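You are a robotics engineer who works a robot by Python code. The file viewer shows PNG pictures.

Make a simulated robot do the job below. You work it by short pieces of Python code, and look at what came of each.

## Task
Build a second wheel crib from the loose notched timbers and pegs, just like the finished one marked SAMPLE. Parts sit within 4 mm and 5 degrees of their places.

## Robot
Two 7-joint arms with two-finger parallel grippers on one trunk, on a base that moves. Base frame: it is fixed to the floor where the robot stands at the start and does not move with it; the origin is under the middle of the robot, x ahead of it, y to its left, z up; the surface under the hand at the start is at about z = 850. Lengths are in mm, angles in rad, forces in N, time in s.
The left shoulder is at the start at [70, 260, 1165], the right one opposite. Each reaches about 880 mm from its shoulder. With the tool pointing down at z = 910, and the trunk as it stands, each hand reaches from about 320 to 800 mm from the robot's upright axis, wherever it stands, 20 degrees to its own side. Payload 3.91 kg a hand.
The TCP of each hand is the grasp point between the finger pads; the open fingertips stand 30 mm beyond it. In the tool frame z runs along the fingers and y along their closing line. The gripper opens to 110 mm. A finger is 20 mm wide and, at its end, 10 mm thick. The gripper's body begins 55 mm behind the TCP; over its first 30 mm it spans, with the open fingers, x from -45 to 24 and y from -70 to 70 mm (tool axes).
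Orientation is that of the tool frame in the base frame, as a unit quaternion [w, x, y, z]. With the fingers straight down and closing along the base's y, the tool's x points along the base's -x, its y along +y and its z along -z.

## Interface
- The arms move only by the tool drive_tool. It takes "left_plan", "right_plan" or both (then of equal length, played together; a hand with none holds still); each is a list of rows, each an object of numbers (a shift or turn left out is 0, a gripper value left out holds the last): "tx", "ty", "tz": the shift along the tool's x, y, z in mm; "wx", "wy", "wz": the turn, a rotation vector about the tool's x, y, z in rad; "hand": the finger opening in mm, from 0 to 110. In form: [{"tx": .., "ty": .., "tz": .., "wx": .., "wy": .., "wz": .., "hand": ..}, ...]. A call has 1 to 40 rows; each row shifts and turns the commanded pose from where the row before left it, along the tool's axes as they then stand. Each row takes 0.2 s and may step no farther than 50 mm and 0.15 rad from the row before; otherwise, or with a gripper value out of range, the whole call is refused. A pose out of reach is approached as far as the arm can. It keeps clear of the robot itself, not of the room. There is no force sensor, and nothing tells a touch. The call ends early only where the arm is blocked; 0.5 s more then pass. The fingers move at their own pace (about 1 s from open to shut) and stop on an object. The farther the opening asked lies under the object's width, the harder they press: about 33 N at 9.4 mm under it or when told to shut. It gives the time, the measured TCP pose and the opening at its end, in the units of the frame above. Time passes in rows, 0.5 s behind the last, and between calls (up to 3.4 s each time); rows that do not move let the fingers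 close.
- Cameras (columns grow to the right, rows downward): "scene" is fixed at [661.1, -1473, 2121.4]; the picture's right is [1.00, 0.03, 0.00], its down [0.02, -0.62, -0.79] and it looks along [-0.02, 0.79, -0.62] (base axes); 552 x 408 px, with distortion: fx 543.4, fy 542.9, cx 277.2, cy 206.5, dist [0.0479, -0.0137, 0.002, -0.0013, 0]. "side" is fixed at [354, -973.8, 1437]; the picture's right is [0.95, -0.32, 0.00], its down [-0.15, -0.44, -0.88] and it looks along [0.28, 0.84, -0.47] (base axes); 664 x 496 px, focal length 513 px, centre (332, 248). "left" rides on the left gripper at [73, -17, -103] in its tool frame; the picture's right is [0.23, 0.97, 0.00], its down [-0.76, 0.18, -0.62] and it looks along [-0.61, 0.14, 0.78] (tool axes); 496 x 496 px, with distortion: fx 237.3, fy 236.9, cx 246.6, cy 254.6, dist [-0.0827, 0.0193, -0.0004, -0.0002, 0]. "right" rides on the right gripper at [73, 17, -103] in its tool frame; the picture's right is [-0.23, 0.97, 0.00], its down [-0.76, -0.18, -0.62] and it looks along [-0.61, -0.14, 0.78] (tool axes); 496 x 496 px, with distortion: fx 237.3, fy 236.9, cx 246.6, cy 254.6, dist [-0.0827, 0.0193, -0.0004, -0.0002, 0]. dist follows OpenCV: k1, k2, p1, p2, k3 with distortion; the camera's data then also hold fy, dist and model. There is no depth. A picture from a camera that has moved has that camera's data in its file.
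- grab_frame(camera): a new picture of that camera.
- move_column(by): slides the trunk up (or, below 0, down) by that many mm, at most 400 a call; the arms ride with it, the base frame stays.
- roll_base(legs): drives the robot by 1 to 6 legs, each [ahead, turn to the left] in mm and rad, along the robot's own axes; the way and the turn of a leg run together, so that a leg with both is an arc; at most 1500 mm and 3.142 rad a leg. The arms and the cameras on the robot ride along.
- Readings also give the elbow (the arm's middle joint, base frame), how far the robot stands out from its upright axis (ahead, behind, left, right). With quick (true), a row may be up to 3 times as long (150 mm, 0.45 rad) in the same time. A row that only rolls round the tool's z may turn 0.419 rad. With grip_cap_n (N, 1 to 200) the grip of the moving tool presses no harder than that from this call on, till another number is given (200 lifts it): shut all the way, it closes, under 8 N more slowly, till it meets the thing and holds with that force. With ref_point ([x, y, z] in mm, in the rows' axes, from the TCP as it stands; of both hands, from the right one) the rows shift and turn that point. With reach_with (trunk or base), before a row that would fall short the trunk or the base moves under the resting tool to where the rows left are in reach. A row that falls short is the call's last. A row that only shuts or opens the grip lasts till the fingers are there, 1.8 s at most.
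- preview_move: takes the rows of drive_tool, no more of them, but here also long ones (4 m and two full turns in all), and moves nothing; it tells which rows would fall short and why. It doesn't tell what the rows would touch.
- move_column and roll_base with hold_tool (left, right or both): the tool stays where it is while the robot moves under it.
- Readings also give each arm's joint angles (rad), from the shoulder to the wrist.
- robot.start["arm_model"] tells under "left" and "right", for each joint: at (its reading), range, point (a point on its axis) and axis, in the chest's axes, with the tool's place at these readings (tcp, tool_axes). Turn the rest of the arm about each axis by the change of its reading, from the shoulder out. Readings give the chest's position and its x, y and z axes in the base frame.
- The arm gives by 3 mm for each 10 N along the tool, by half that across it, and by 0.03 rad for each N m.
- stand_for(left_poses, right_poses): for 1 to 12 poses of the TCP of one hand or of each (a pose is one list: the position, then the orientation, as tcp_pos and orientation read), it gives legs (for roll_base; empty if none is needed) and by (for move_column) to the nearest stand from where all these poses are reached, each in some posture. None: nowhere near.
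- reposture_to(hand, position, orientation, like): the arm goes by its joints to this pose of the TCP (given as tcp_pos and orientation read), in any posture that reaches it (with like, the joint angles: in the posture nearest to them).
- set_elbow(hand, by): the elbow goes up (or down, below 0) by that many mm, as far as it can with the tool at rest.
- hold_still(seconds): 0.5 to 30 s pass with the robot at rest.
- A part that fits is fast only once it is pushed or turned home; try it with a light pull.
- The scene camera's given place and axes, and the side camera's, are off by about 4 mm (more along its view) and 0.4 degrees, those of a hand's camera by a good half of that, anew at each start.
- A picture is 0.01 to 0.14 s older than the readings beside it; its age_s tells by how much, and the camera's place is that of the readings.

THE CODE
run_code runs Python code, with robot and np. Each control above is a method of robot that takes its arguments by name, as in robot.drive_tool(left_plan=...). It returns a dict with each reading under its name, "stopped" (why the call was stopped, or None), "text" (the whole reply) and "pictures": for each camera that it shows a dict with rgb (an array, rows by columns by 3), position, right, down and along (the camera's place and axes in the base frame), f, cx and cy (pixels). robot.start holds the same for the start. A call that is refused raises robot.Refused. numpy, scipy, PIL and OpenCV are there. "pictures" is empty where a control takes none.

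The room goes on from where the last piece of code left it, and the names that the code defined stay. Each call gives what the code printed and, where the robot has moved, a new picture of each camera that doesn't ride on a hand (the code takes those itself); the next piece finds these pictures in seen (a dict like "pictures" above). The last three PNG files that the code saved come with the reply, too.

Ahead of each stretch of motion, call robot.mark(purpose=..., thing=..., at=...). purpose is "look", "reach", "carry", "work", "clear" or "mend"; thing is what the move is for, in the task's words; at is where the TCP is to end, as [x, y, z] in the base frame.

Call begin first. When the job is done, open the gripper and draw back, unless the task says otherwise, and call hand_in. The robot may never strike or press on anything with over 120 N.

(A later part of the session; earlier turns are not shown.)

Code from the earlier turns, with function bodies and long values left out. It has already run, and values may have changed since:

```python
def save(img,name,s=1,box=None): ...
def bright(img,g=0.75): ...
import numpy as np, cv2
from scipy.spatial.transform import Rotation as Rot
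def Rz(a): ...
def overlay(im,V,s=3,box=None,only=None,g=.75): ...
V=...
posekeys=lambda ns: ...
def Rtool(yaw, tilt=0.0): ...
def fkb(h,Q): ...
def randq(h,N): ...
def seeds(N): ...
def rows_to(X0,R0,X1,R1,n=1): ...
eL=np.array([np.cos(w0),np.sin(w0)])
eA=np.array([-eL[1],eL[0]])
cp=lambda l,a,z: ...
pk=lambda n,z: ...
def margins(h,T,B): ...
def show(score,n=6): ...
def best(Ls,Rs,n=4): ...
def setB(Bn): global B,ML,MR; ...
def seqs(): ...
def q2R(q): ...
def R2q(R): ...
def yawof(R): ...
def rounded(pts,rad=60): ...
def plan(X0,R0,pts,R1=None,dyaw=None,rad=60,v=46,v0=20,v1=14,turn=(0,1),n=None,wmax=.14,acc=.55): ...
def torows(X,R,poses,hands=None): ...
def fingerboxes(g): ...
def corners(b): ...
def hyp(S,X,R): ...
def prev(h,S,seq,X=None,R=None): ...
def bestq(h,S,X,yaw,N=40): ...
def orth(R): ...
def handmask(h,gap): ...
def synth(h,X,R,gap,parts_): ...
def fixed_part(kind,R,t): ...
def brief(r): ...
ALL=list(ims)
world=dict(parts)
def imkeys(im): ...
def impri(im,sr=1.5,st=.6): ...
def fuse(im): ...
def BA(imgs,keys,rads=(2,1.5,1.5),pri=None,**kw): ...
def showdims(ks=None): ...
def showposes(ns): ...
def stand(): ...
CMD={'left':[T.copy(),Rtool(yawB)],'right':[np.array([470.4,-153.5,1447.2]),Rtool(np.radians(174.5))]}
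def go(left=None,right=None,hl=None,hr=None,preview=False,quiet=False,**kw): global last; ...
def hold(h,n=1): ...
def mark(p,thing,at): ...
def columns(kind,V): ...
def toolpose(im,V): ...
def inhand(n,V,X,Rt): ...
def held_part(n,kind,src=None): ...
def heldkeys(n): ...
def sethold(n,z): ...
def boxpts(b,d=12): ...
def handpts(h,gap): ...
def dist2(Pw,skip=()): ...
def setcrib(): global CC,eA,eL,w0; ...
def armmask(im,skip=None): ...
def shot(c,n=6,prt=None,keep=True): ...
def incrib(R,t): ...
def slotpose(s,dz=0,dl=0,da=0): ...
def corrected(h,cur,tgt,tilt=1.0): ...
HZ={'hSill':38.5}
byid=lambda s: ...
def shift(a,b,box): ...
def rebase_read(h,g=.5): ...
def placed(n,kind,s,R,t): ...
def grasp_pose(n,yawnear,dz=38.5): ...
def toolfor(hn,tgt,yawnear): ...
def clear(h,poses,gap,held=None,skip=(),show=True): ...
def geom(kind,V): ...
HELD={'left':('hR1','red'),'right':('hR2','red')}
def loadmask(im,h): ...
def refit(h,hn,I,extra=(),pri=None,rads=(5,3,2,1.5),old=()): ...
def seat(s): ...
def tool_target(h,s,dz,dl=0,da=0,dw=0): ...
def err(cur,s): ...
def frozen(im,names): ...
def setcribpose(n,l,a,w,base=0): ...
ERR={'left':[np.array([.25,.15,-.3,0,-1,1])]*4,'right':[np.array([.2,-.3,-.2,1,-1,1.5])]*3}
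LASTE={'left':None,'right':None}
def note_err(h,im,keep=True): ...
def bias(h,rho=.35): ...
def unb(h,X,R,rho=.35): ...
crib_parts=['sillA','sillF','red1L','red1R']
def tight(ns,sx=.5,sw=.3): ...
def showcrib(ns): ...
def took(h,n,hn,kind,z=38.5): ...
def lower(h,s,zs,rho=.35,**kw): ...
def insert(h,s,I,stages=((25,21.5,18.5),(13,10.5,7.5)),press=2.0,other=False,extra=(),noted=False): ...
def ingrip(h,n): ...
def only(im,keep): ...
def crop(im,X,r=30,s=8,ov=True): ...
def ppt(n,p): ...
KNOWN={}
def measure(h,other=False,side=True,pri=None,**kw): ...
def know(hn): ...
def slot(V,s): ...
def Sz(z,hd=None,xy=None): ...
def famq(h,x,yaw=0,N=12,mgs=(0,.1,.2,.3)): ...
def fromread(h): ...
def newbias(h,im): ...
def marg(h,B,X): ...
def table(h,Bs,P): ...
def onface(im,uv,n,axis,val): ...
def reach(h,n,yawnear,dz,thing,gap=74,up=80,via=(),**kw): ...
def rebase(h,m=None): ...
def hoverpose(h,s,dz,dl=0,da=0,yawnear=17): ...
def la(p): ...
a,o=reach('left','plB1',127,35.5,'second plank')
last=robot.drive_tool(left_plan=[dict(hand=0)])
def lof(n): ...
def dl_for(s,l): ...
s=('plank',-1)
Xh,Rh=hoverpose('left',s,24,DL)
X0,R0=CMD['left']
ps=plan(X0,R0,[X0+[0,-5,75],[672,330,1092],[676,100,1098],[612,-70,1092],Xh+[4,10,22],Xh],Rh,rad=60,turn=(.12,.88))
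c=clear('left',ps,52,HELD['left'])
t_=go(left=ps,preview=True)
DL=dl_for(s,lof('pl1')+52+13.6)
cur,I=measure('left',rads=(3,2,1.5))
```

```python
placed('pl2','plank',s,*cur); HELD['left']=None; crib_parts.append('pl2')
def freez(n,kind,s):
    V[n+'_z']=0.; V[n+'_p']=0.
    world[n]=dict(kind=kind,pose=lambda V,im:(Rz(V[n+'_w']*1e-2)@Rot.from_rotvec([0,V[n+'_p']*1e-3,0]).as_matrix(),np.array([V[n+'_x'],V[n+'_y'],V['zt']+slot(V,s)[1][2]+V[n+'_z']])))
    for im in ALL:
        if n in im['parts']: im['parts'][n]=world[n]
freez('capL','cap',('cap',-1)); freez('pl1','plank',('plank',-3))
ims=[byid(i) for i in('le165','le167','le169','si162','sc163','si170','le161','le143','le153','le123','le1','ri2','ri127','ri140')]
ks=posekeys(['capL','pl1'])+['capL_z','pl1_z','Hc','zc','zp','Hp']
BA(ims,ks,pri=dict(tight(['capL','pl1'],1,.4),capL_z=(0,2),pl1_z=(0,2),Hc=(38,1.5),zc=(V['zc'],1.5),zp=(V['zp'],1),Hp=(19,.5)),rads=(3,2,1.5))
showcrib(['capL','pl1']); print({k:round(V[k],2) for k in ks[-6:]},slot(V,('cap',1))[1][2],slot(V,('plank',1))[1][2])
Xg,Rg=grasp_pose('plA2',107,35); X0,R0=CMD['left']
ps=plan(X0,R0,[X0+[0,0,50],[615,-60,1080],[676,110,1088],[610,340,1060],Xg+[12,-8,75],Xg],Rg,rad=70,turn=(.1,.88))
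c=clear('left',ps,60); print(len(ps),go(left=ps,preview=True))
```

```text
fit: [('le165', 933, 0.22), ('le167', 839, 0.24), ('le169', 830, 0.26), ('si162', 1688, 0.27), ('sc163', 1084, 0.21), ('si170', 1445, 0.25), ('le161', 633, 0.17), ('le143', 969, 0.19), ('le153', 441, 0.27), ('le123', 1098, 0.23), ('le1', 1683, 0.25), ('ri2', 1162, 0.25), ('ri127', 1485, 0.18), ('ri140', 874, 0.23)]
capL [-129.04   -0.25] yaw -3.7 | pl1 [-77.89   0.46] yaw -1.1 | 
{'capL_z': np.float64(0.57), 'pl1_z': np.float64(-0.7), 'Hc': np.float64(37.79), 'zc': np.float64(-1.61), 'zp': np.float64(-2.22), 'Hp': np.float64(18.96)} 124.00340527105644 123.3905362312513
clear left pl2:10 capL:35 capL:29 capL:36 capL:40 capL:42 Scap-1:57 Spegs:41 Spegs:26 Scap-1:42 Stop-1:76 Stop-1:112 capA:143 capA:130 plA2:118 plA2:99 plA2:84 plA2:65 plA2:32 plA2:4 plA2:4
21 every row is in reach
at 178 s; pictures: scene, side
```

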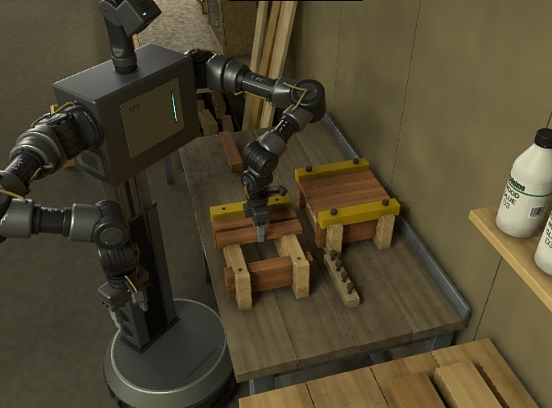

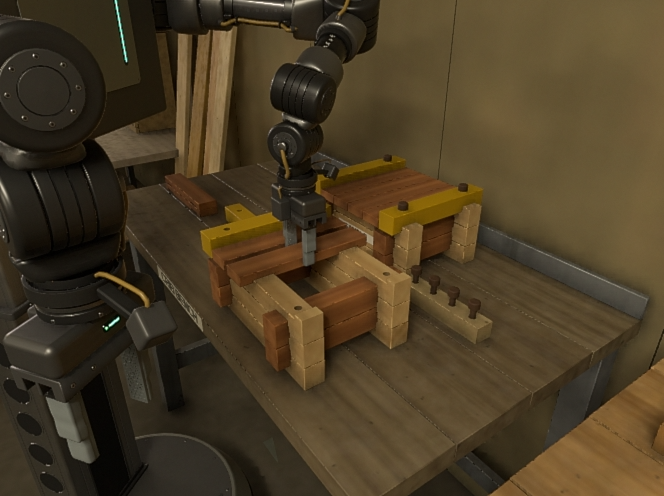

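```python
ERR['left'][:]=ERR['left'][-3:]; LASTE['left']=None
def fetch(n,yaw,dz,thing,prev,via,rel=56.5,gap=74):
    X0,R0=CMD['left']; Xg,Rg=grasp_pose(n,yaw,dz); Xg,Rg=unb('left',Xg,Rg,0)
    ps=plan(X0,R0,[X0+[0,0,50]]+via+[Xg+[10,-6,75],Xg],Rg,rad=70,turn=(.1,.88),v0=18)
    c=clear('left',ps,gap); t_=go(left=ps,preview=True); assert 'every row' in t_ and min(c[2:-2])>18,t_
    mark('clear',prev,X0+[0,0,50]); globals()['last']=robot.drive_tool(left_plan=[dict(hand=rel)])
    mark('reach',thing,Xg); go(left=ps,hl={4:gap})
    a,o=ingrip('left',n); print('true-cmd',note_err('left',a,keep=False).round(1)); LASTE['left']=None; return a,o
a,o=fetch('plA2',107,35,'third plank','second plank',[[615,-60,1082],[678,110,1092],[610,340,1062]])
save(overlay(a,V,2),'a.png')
```

```text
clear left pl1:7 capL:32 capL:28 capL:36 capL:42 capL:44 capL:54 Scap-1:55 Spegs:31 Spegs:30 Scap-1:54 Stop-1:88 Stop-1:125 capA:139 capA:129 plA2:113 plA2:96 plA2:82 plA2:62 plA2:29 plA2:9 plA1:11
t183.7 left n22 cmd [398.8 494.7 903.6] yaw 107.26 read-cmd [ 0.1 -0.  -1.1] [-3.8 -1.  -7.5] gap 73.4 chest 1396.1 [ 1.61  2.51 -2.56  1.84 -0.63 -0.25  0.12]
fit: [('le171', 192, 0.5)]
plA2 in tool [ 1.62 -1.17 29.55] yaw mrad 0.9
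true-cmd [ 0.7 -0.6 -4.9 -2.8 -1.6 -7.1]
at 184 s; pictures: scene, side, a.png
```

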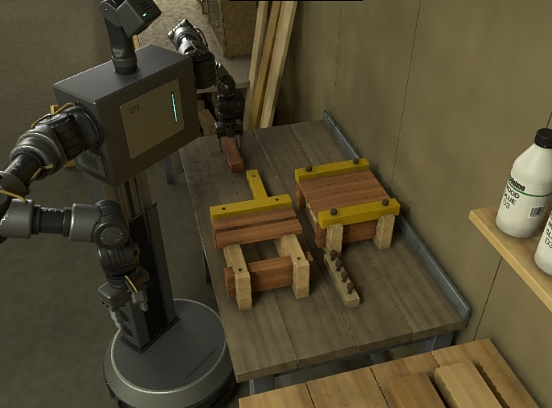

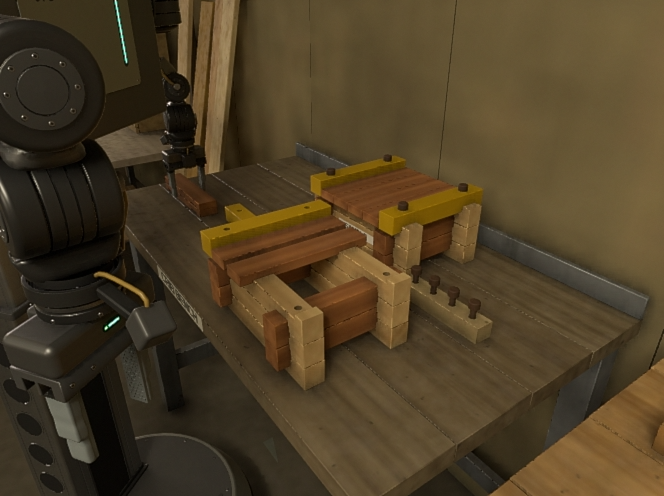

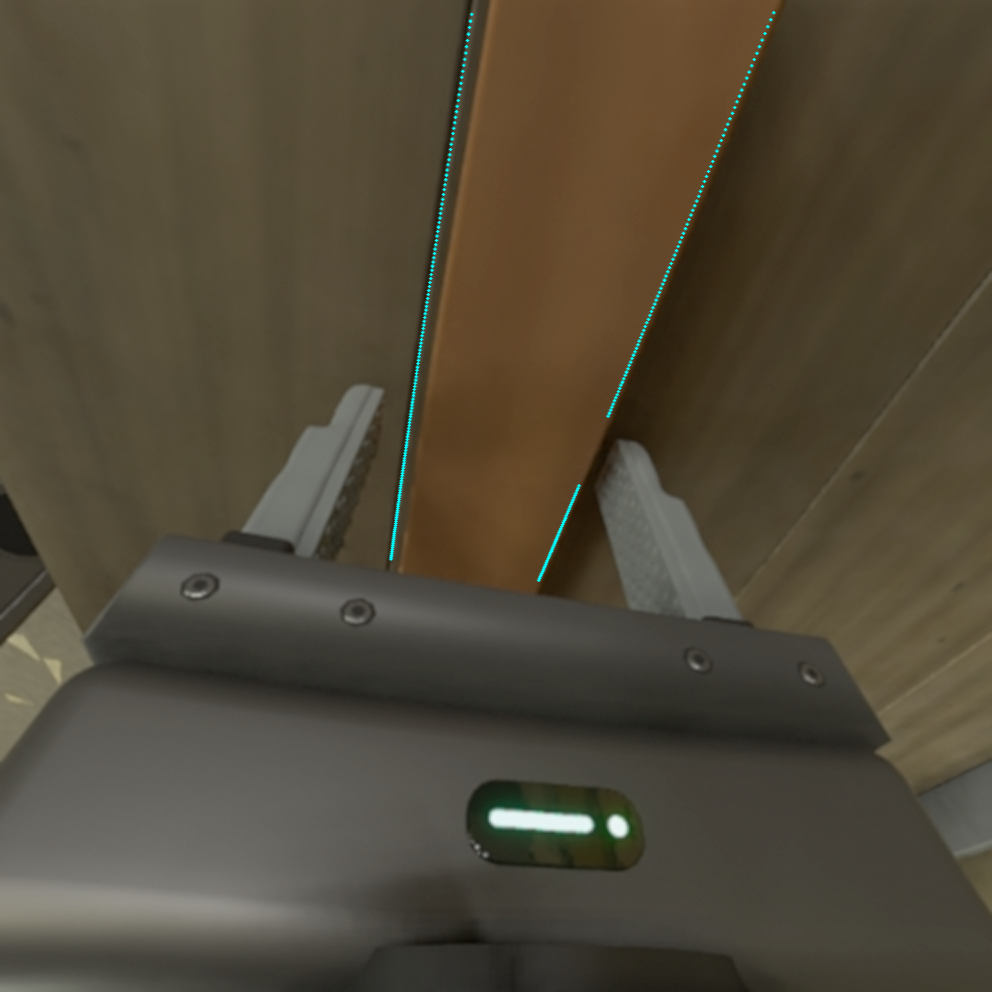

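```python
last=robot.drive_tool(left_plan=[dict(hand=0)]); print('gap',last['left_finger_gap'])
took('left','plA2','hP3','plank',33.4); V['hP3_x']=1.1; KNOWN['hP3']={'hP3_x':(1.1,1.2)}
si=shot('side'); sc=shot('scene'); BA([si,sc],posekeys(['pl1','pl2']),pri=tight(['pl1','pl2'],.7,.3)); showcrib(['pl1','pl2'])
s=('plank',1); DL=dl_for(s,lof('pl2')+52+13.4); print(DL)
def bring(s,DL,thing,via,hz=24,gap=52,turn=(.15,.88)):
    global cur,I
    Xh,Rh=hoverpose('left',s,hz,DL); X0,R0=CMD['left']
    ps=plan(X0,R0,[X0+[4,-3,70]]+via+[Xh+[4,10,20],Xh],Rh,rad=65,turn=turn)
    c=clear('left',ps,gap,HELD['left']); t_=go(left=ps,preview=True); print(len(ps),t_)
    assert 'every row' in t_ and min(c[1:-2])>18
    mark('carry',thing,Xh); go(left=ps)
    cur,I=measure('left'); e=err(cur,s)
    save(overlay(I[1],V,6,(200,180,420,340)),'a.png'); save(overlay(I[0],V,2),'b.png')
bring(s,DL,'third plank',[[600,360,1088],[684,110,1098],[640,-100,1092]])
```

```text
gap 51.3
fit: [('si172', 1607, 0.26), ('sc173', 1001, 0.21)]
pl1 [-79.82   0.58] yaw -1.2 | pl2 [-11.4   -0.43] yaw -7.2 | 
28.295651920979974
clear left plA1:27 capA:62 capA:77 capA:94 capA:114 capA:133 Scap-1:116 Scap-1:88 Scap-1:70 Scap-1:66 Scap-1:54 Spegs:42 Spegs:36 Spegs:36 Spegs:36 capL:49 capL:48 capL:45 Spegs:30 Scap1:30 pl2:30 pl2:17 pl2:9
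23 every row is in reach
t191.7 left n23 cmd [ 578.3 -230.9 1030.4] yaw 16.61 read-cmd [-0.9  2.3  2.2] [ 0.   2.2 -1.1] gap 51.3 chest 1391.5 [ 1.58  0.16 -1.94  1.79 -1.21 -0.07  0.94]
fit: [('le174', 861, 0.22), ('si175', 1345, 0.27)]
held in crib frame [ 52.58  -1.06 148.59] yaw -0.6 mrad tilt [-0.5  2.5] | in hand [ 1.83 -0.07 32.95  0.03 -0.21 -0.89] | true-cmd [-1.7  1.7  1.3] [-0.5  0.3 -0.5] | corr [ 0.3  1.8  0.1 -0.2 -0.   0.9]
>>> from seat: along 26.90 across -0.31 height 25.20 yaw 0.9 mrad; support spacing 180.13
at 192 s; pictures: scene, side, a.png, b.png
```

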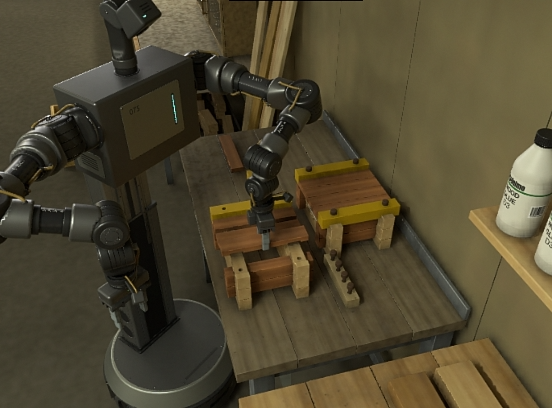

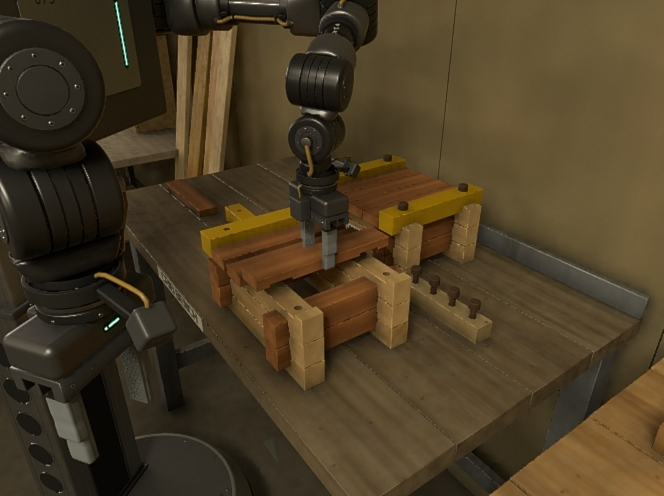

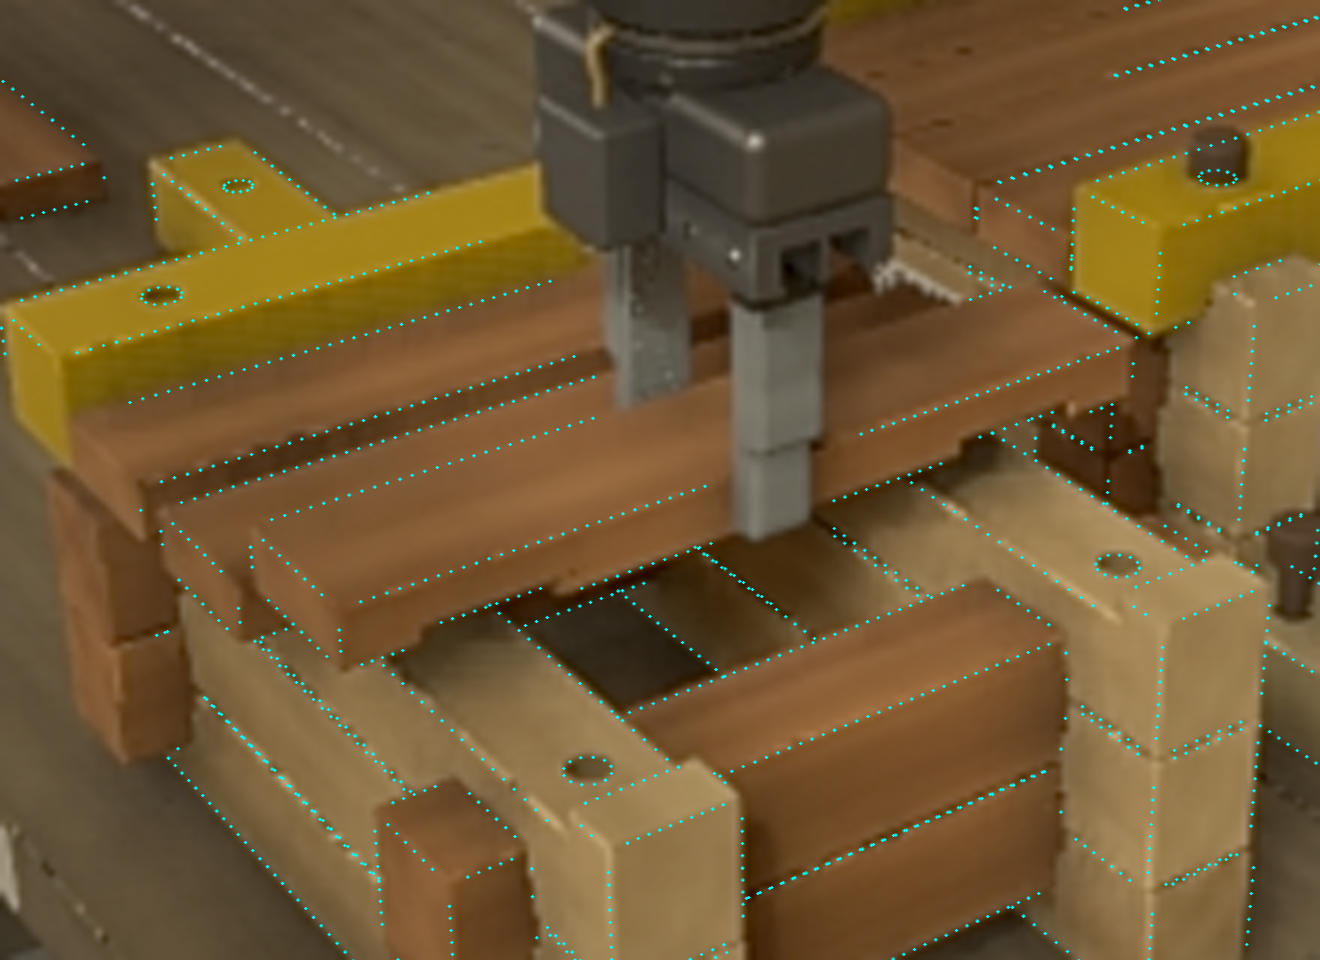

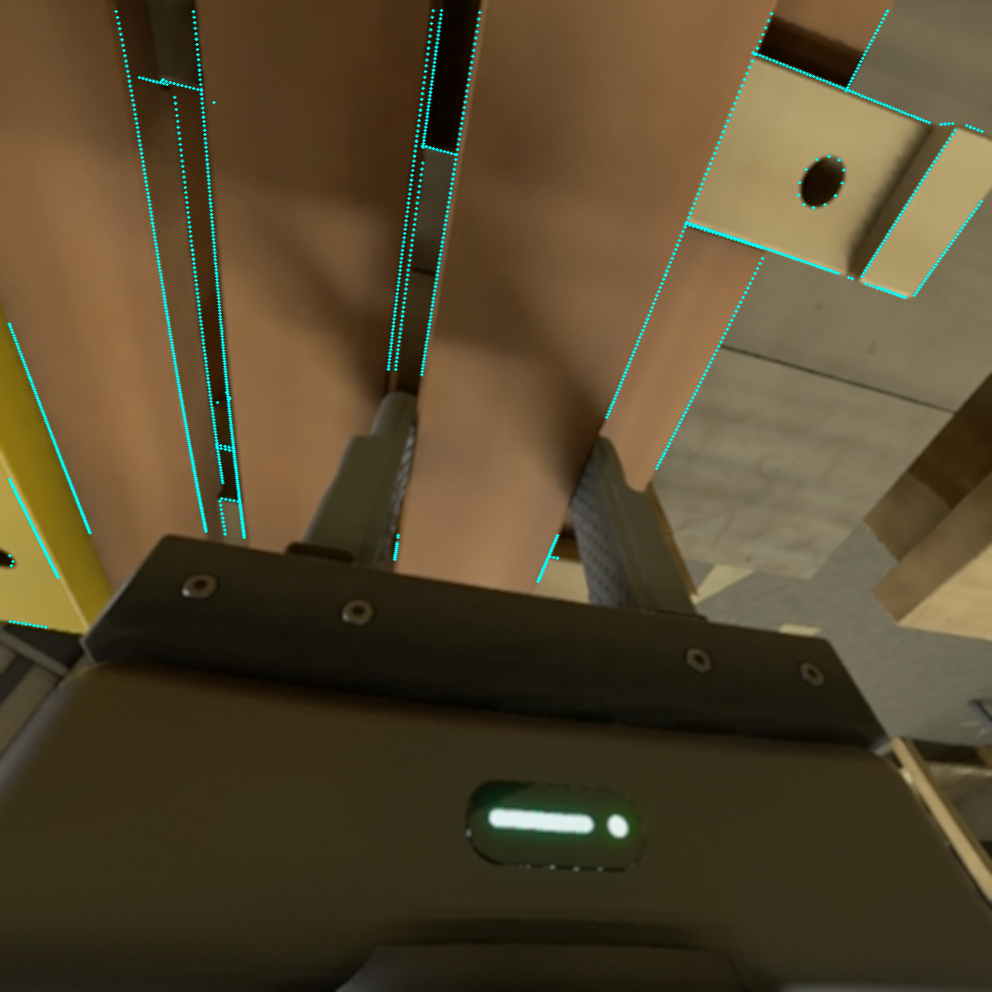

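```python
def setdown(s,DL,thing):
    global cur,I
    know(HELD['left'][0]); note_err('left',I[0])
    mark('carry',thing,tool_target('left',s,0,dl=DL)[0])
    lower('left',s,(17,10,6,3.6,1.2),dl=DL,rho=.6)
    cur,I=measure('left',rads=(3,2,1.5)); e=err(cur,s)
    if e[2]>0.6:
        note_err('left',I[0]); lower('left',s,(e[2]*.3,-1.8),dl=DL,rho=.5)
        cur,I=measure('left',rads=(3,2,1.5)); e=err(cur,s)
    save(bright(I[1]['rgb']),'a.png',6,(200,180,420,340))
setdown(s,DL-.3,'third plank')
```

```text
t193.2 left n5 cmd [ 578.5 -231.6 1006.6] yaw 16.56 read-cmd [-0.5  0.9  1.3] [ 1.8 -0.   2.1] gap 51.3 chest 1402.1 [ 1.52  0.14 -1.97  1.72 -1.18 -0.12  0.9 ]
fit: [('le176', 775, 0.29), ('si177', 1287, 0.27)]
held in crib frame [ 54.67  -1.05 124.83] yaw 0.4 mrad tilt [ 0.6 -0.6] | in hand [ 1.87 -0.05 32.91  0.24  0.1  -0.84] | true-cmd [-1.4  0.4  1.3] [ 0.3 -0.7  1.5] | corr [-0.2  2.2  0.7 -0.4  0.1  0.3]
>>> from seat: along 28.99 across -0.31 height 1.44 yaw 1.9 mrad; support spacing 180.13
t194.0 left n2 cmd [ 578.2 -230.8 1003.6] yaw 16.50 read-cmd [-1.4  0.8  3.5] [-0.6  5.   1. ] gap 51.3 chest 1401.5 [ 1.51  0.15 -1.97  1.72 -1.17 -0.12  0.89]
fit: [('le178', 778, 0.3), ('si179', 1290, 0.27)]
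held in crib frame [ 54.06  -1.04 123.49] yaw 0.5 mrad tilt [-1.5  4.5] | in hand [ 1.85 -0.01 32.93  0.27 -0.33 -1.07] | true-cmd [-1.2  0.3  3. ] [-2.6  2.6  2.4] | corr [-0.2  2.5  0.4 -0.1 -0.4 -0.4]
>>> from seat: along 28.38 across -0.30 height 0.10 yaw 2.0 mrad; support spacing 180.13
at 194 s; pictures: scene, side, a.png
```

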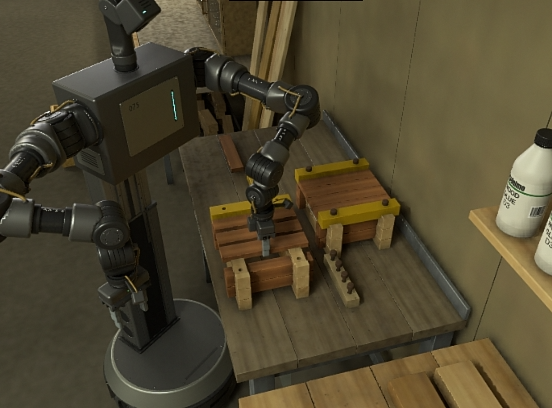

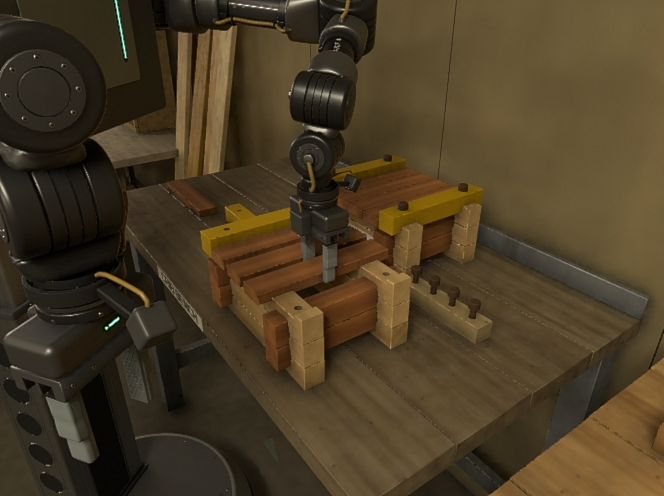

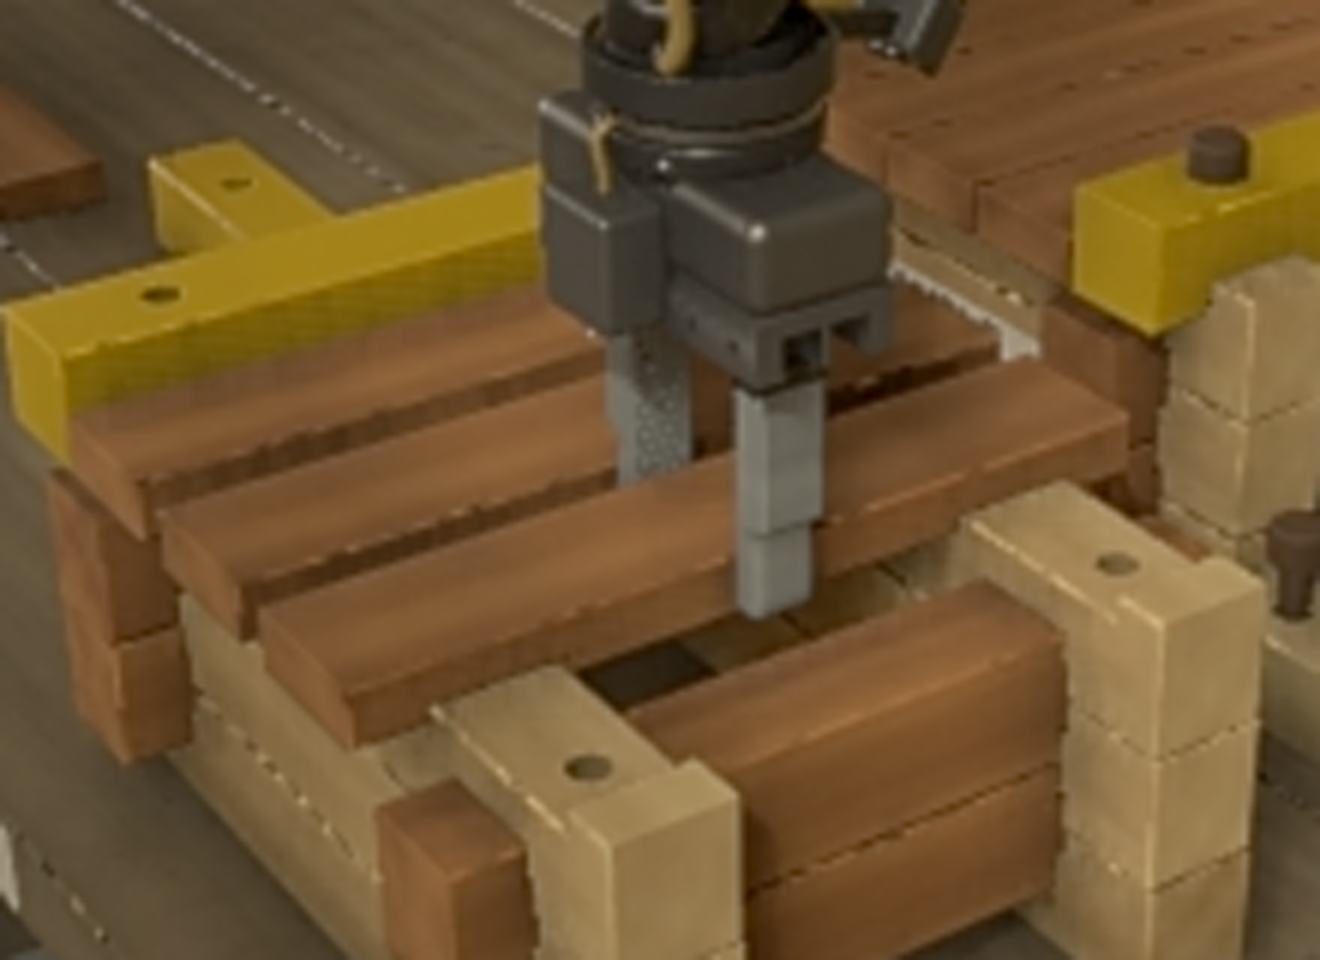

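```python
placed('pl3','plank',s,*cur); HELD['left']=None; crib_parts.append('pl3')
ERR['left'][:]=ERR['left'][-4:]; LASTE['left']=None
BA([I[1],shot('scene')],posekeys(['plA1']),pri=tight(['plA1'],1.5,1)); showposes(['plA1'])
_ig=ingrip
def ingrip(h,n):
    a=shot(h); X=np.array(last[h+'_tcp_pos']); Rt=q2R(last[h+'_orientation']); R,t=world[n]['pose'](V,None); o=Rt.T@(t-X); print(n,'in tool by readings',o); return a,o
a,o=fetch('plA1',107,36.5,'fourth plank','third plank',[[628,-110,1080],[682,110,1092],[610,340,1060]])
save(overlay(a,V,2),'a.png')
```

```text
fit: [('si179', 1291, 0.26), ('sc180', 856, 0.21)]
plA1 398.3 495.5 -72.84 | 
clear left pl2:5 pl2:33 pl3:46 capL:40 capL:38 capL:42 capL:45 capL:59 Scap-1:54 Spegs:31 Spegs:27 Scap-1:53 Stop-1:87 Stop-1:125 capA:136 capA:123 capA:118 plA1:104 plA1:88 plA1:65 plA1:31 plA1:9 plA1:10
t200.0 left n23 cmd [399.4 494.4 885.6] yaw 107.17 read-cmd [ 2.4  2.  -1. ] [-4.  -0.6 -5.9] gap 73.2 chest 1400.4 [ 1.71  2.55 -2.56  1.77 -0.69 -0.27  0.05]
plA1 in tool by readings [ 0.26 -3.54 34.46]
true-cmd [ 2.3  1.7 -1.4 -4.1  0.1 -6.8]
at 200 s; pictures: scene, side, a.png
```

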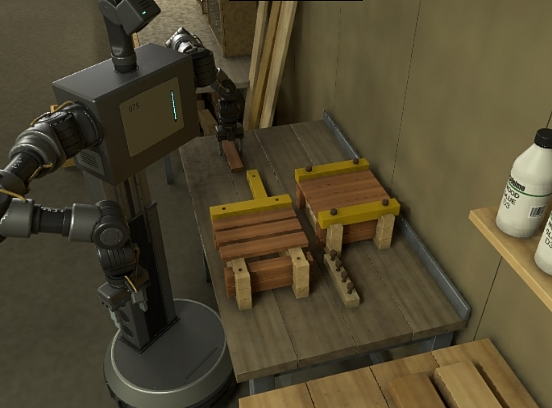

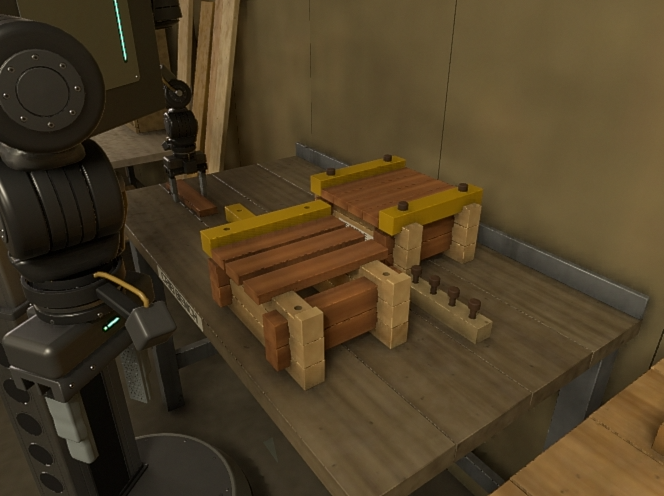

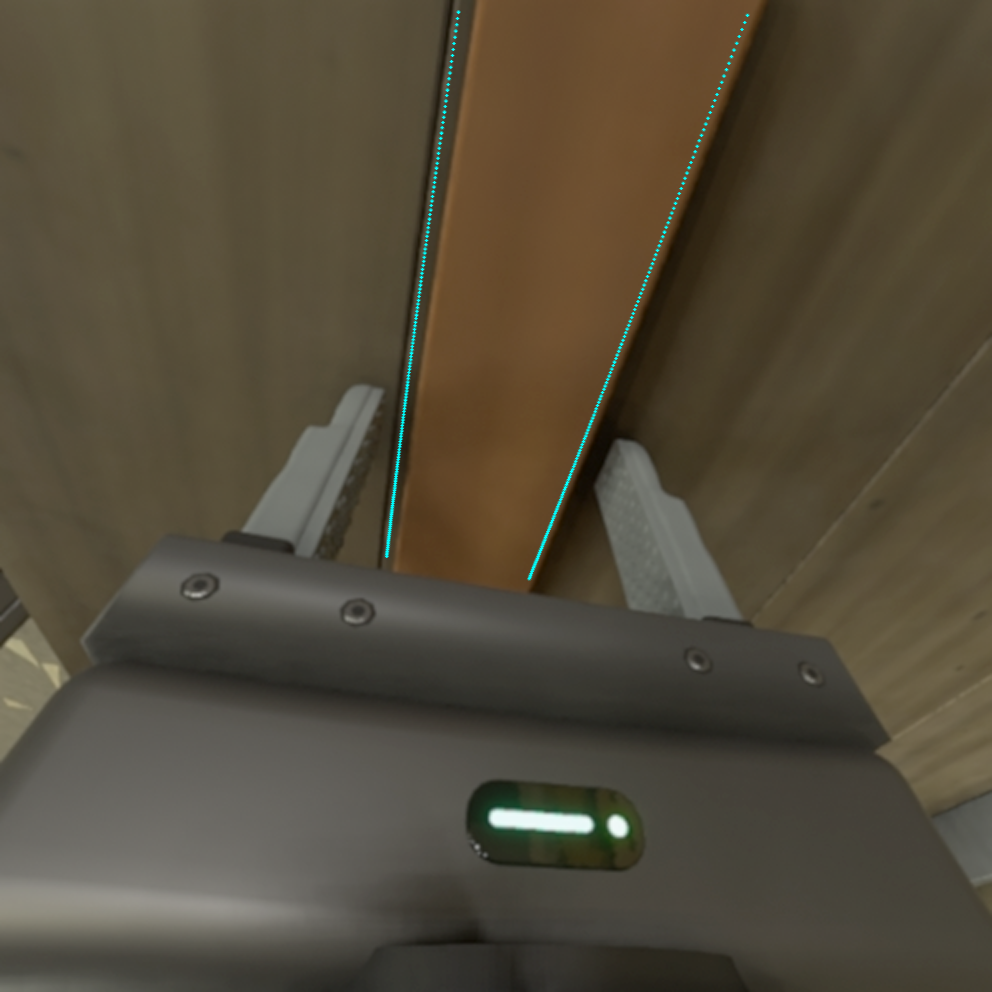

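```python
last=robot.drive_tool(left_plan=[dict(hand=0)]); print('gap',last['left_finger_gap'])
took('left','plA1','hP4','plank',34.3); V['hP4_x']=.8; KNOWN['hP4']={'hP4_x':(.8,1.5)}
si=shot('side'); sc=shot('scene'); BA([si,sc],posekeys(['pl1','pl2','pl3']),pri=tight(['pl1','pl2','pl3'],.8,.3),rads=(3,2,1.5)); showcrib(['pl1','pl2','pl3'])
s=('plank',3); DL=dl_for(s,lof('pl3')+52+13.2); print(DL)
bring(s,DL,'fourth plank',[[600,360,1088],[688,110,1098],[652,-140,1096]],hz=25)
```

```text
gap 51.6
fit: [('si182', 1580, 0.27), ('sc183', 985, 0.2)]
pl1 [-80.67   0.74] yaw -1.5 | pl2 [-14.73  -0.45] yaw -7.6 | pl3 [53.31 -1.19] yaw 0.0 | 
40.109540914423604
clear left capA:54 capA:50 capA:62 capA:82 capA:104 capA:126 Scap-1:115 Scap-1:85 Scap-1:65 Scap-1:60 Scap-1:51 Spegs:40 Spegs:35 Spegs:36 Spegs:37 capL:50 capL:50 Spegs:45 Spegs:31 Spegs:35 Scap1:36 pl3:31 pl3:18 pl3:10
24 every row is in reach
t206.6 left n24 cmd [ 597.6 -293.1 1031.8] yaw 16.59 read-cmd [-0.7  2.8 -0.4] [-2.5  4.2 -2.7] gap 51.6 chest 1405.3 [ 1.57  0.03 -1.99  1.48 -1.15  0.04  0.78]
fit: [('le184', 705, 0.2), ('si185', 1126, 0.26)]
held in crib frame [117.94  -0.79 145.9 ] yaw -4.6 mrad tilt [-0.9  5.2] | in hand [ 0.05 -0.1  34.83  0.07 -0.51 -0.61] | true-cmd [-0.2  1.9 -0.9] [-1.9  2.8 -3.8] | corr [ 0.   0.1  0.1  0.6 -1.1  0. ]
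>>> from seat: along 39.53 across 0.18 height 22.50 yaw -3.1 mrad; support spacing 180.14
at 207 s; pictures: scene, side, a.png, b.png
```

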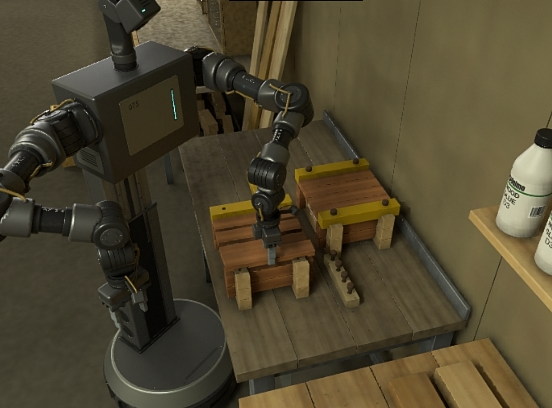

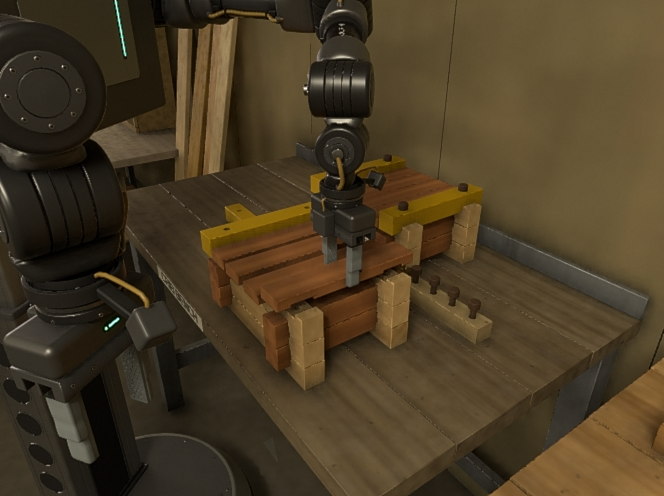

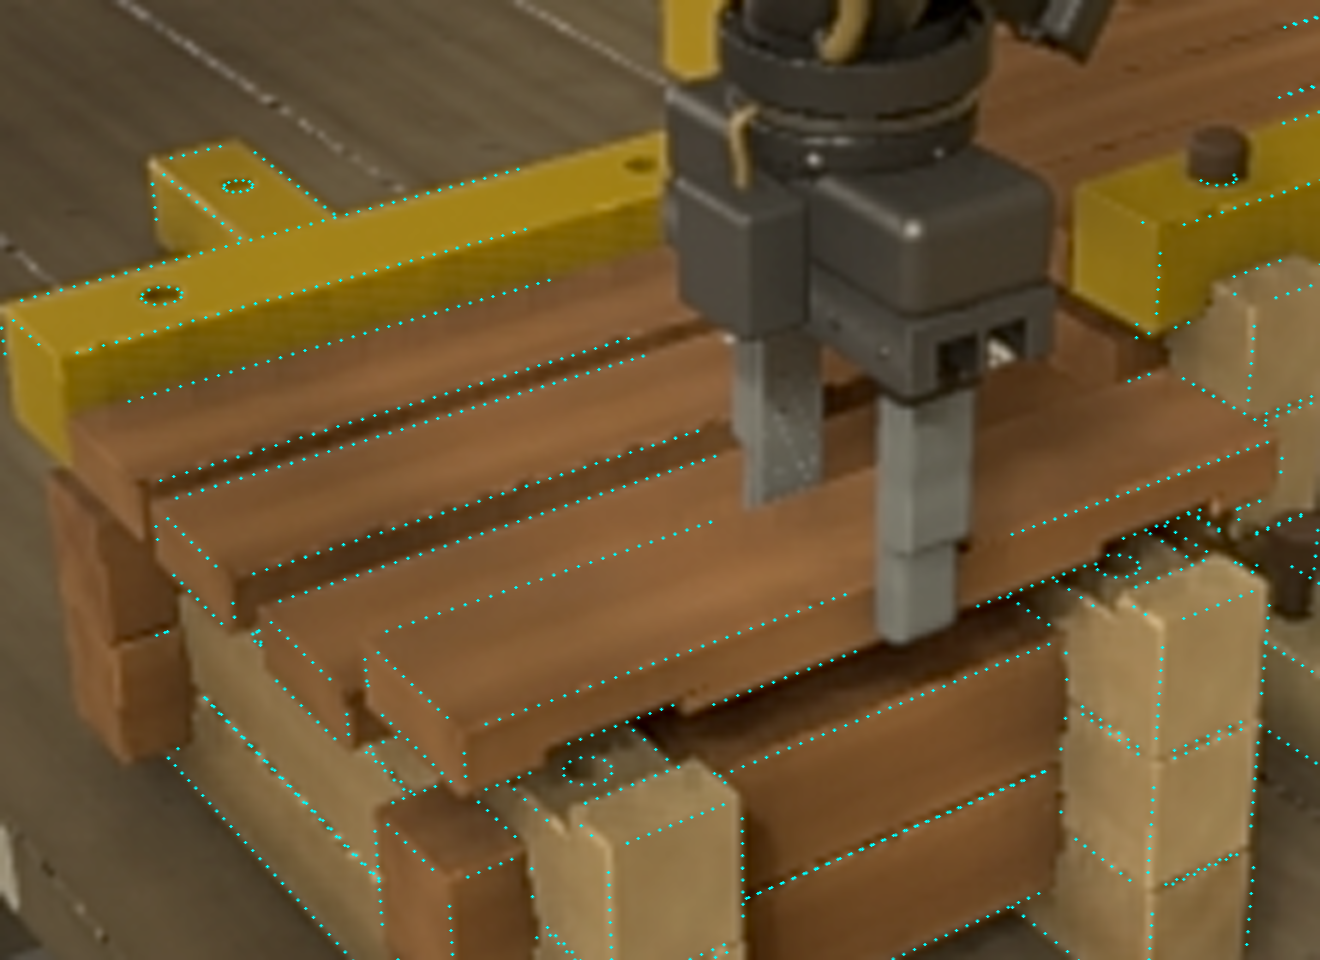

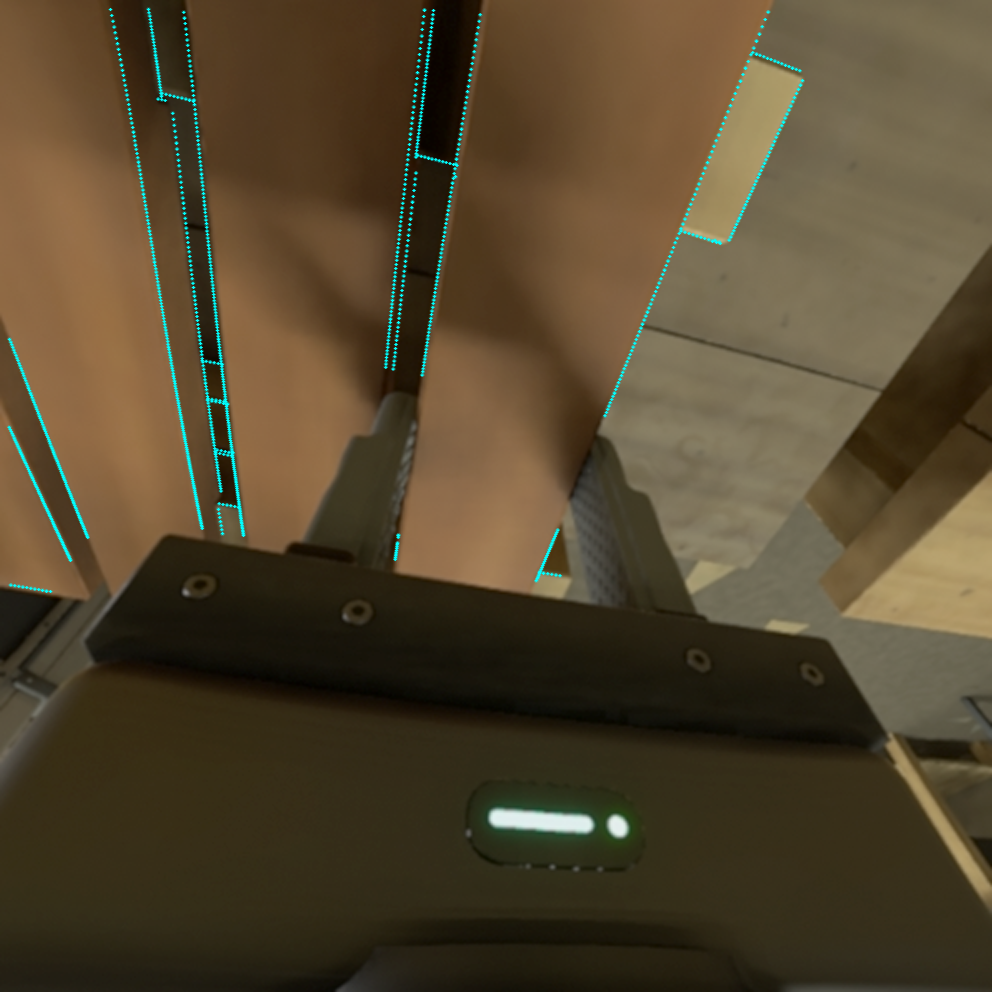

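```python
setdown(s,DL,'fourth plank')
```

```text
t207.9 left n5 cmd [ 597.7 -293.5 1009.9] yaw 16.70 read-cmd [-0.8  2.4  1.8] [-3.2  1.1 -4.6] gap 51.6 chest 1405.4 [ 1.53  0.01 -2.01  1.44 -1.13  0.02  0.76]
fit: [('le186', 624, 0.27), ('si187', 1084, 0.23)]
held in crib frame [118.7   -1.04 127.69] yaw -3.7 mrad tilt [-1.6 -2.5] | in hand [-0.03 -0.03 34.81 -0.07  2.3  -0.49] | true-cmd [-0.4  1.6  2.8] [-2.6  0.8 -4.8] | corr [ 0.   0.6  0.5  0.7 -0.2 -0.3]
>>> from seat: along 40.28 across -0.07 height 4.30 yaw -2.2 mrad; support spacing 180.14
t208.6 left n2 cmd [ 597.9 -293.2 1004.7] yaw 16.74 read-cmd [-2.2  0.6  4.6] [-0.4 -7.7 -7.2] gap 51.6 chest 1405.2 [ 1.53  0.01 -2.01  1.43 -1.13  0.01  0.76]
fit: [('le188', 641, 0.24), ('si189', 1049, 0.26)]
held in crib frame [119.05  -2.11 123.5 ] yaw -4.0 mrad tilt [-2.  -4.6] | in hand [ 0.17 -0.04 34.91  0.43 -3.93 -0.43] | true-cmd [-2.1  0.6  3.9] [-1.4 -8.7 -5.6] | corr [ 0.2  1.5  0.1  0.1 -0.3  0.5]
>>> from seat: along 40.64 across -1.14 height 0.11 yaw -2.5 mrad; support spacing 180.14
at 209 s; pictures: scene, side, a.png
```

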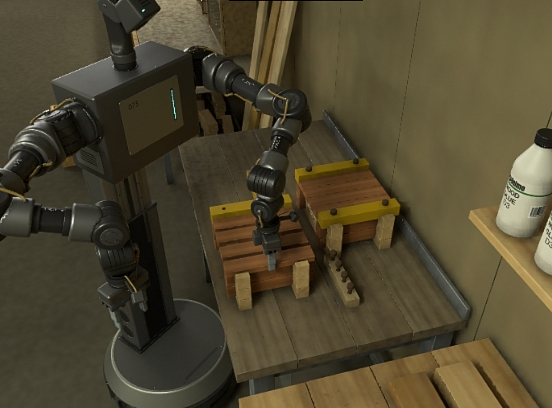

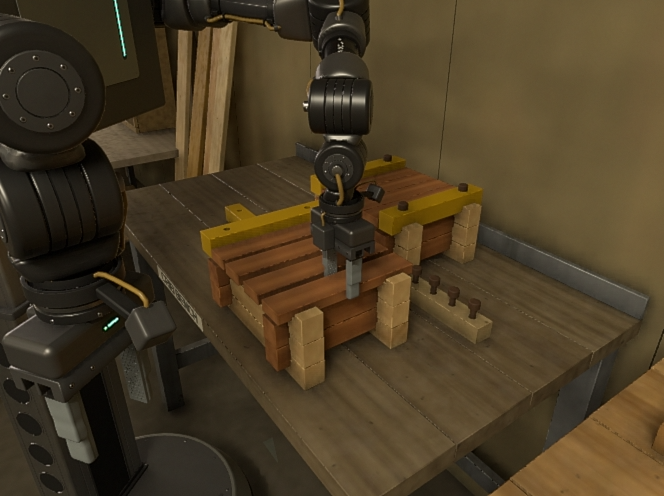

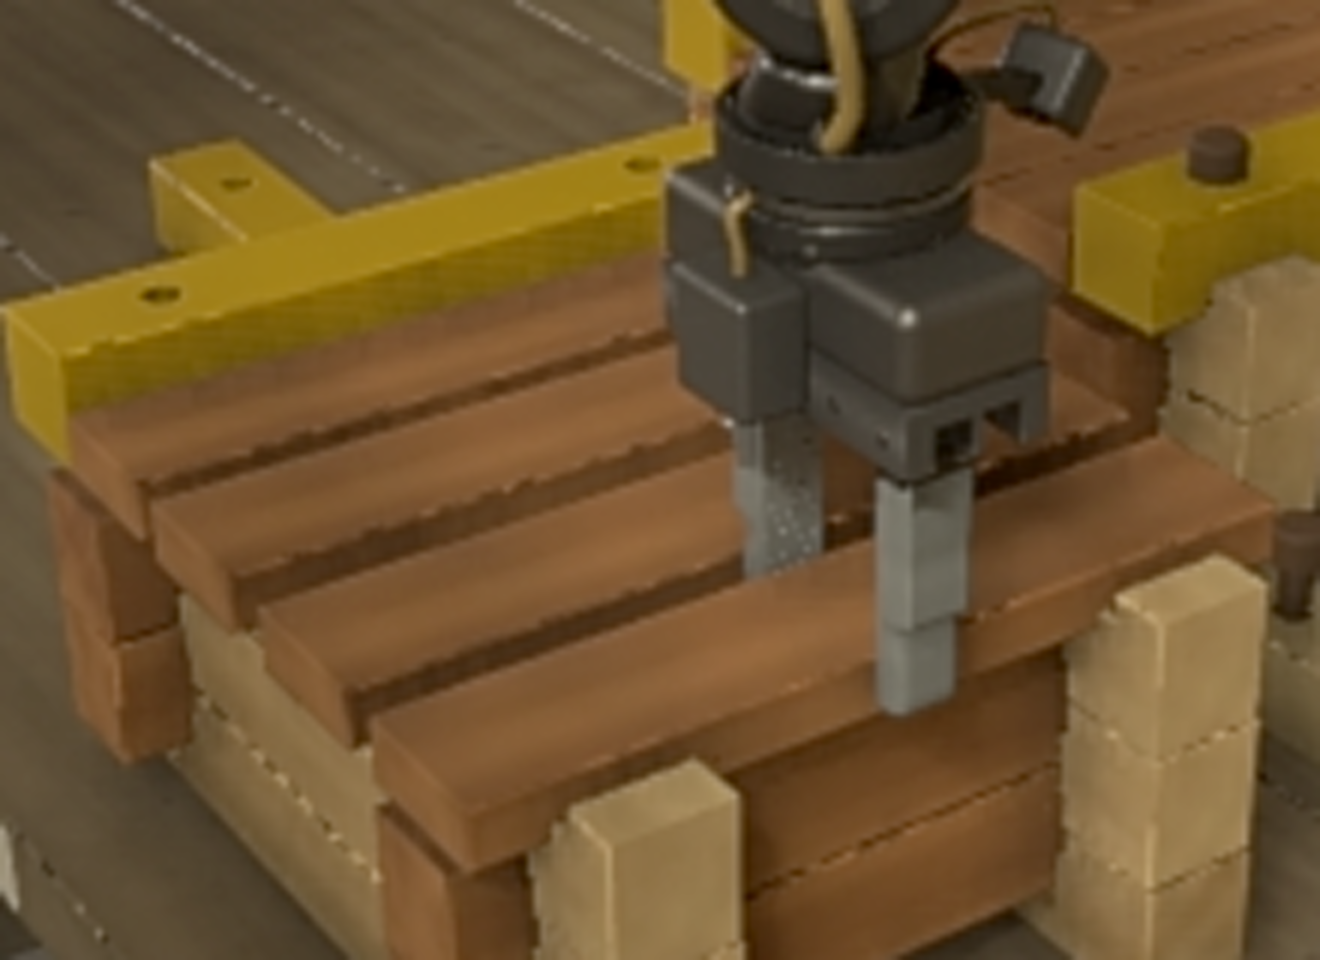

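```python
placed('pl4','plank',s,*cur); HELD['left']=None; crib_parts.append('pl4')
S=stand(); B=(S[0],S[1],np.degrees(S[2]),S[3]); print(B)
tA=world['capA']['pose'](V,None)[1]
print('da   ',*['%5d'%d for d in range(0,141,20)])
for dl_ in (0,-80):
  for z in (903,930,960,990,1020,1050,1080,1110):
    print(dl_,z,*['%5s'%marg('left',B,np.r_[tA[:2]+d*eA+dl_*eL,z]) for d in range(0,141,20)])
```

```text
(160.5, -26.9, np.float64(-34.83583394395405), 1405.2)
da        0    20    40    60    80   100   120   140
0 903   0.2   0.3   0.3   0.3   0.3   0.3   0.3   0.3
0 930  0.15   0.2   0.2   0.3   0.3   0.3   0.3   0.3
0 960   0.1   0.1  0.15   0.2   0.2   0.3   0.3   0.3
0 990     0  0.05   0.1  0.15   0.2   0.2   0.3   0.3
0 1020    -1    -1     0  0.05   0.1   0.2   0.2   0.3
0 1050    -1    -1    -1     0  0.05   0.1   0.2   0.2
0 1080    -1    -1    -1    -1    -1  0.05  0.15  0.15
0 1110    -1    -1    -1    -1    -1     0  0.05  0.05
-80 903   0.2   0.3   0.3   0.3   0.3   0.3   0.3   0.3
-80 930   0.2   0.2   0.2   0.3   0.3   0.3   0.3   0.3
-80 960   0.1  0.15   0.2   0.2   0.3   0.3   0.3   0.3
-80 990  0.05  0.05   0.1  0.15   0.2   0.2   0.3   0.3
-80 1020    -1     0  0.05   0.1  0.15   0.2   0.3   0.3
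-80 1050    -1    -1     0  0.05   0.1  0.15   0.2   0.3
-80 1080    -1    -1    -1     0  0.05   0.1  0.15   0.2
-80 1110    -1    -1    -1    -1     0  0.05   0.1   0.2
at 209 s; pictures: none, as the robot has not moved
```

```python
ERR['left'][:]=ERR['left'][-4:]; LASTE['left']=None
X0,R0=CMD['left']; Xg,Rg=grasp_pose('capA',105,54.5); Xg,Rg=unb('left',Xg,Rg,0)
A=lambda dl,da,z:np.r_[tA[:2]+dl*eL+da*eA,z]
ps=plan(X0,R0,[X0+[0,0,55],[645,-150,1082],[684,90,1092],A(-5,118,1080),A(-14,62,1010),A(-2,6,945),Xg],Rg,rad=45,turn=(.08,.72),v0=18)
c=clear('left',ps,68); print(len(ps),go(left=ps,preview=True))
sethold('hC2',53.5); HZ['hC2']=53.5; Xe=cp(172,0,1060); Re=Rtool(np.radians(16.7))
po=plan(Xg,Rg,[Xg+[0,0,45],A(-45,55,1015),A(-50,125,1100),[692,100,1116],[655,-200,1112],Xe],Re,rad=45,turn=(.06,.62))
c=clear('left',po,44,('hC2','cap'),skip=('capA',)); print([marg('left',B,X) for X,R in po[:14]])
```

```text
clear left pl3:6 pl4:37 pl4:47 pl3:54 pl3:59 capL:46 capL:43 capL:44 capL:46 capL:59 Spegs:54 Spegs:32 Spegs:30 Scap-1:62 Stop-1:67 Stop-1:67 Scap-1:51 capA:30 capA:9 capA:11
20 every row is in reach
clear left Scap-1:56 Scap-1:55 Scap-1:70 Scap-1:60 Scap-1:52 Scap-1:50 Scap-1:48 Scap-1:43 Spegs:32 Spegs:32 Spegs:34 capL:49 capL:49 capL:48 Spegs:36 Spegs:32 Spegs:32 Scap1:47 pl4:44 pl4:30 pl4:20 pl4:15
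[0.15, 0.1, 0.05, 0.05, 0.1, 0.1, 0.1, 0.05, 0.1, 0.15, 0.2, 0.2, 0.2, 0.3]
at 209 s; pictures: scene, side
```

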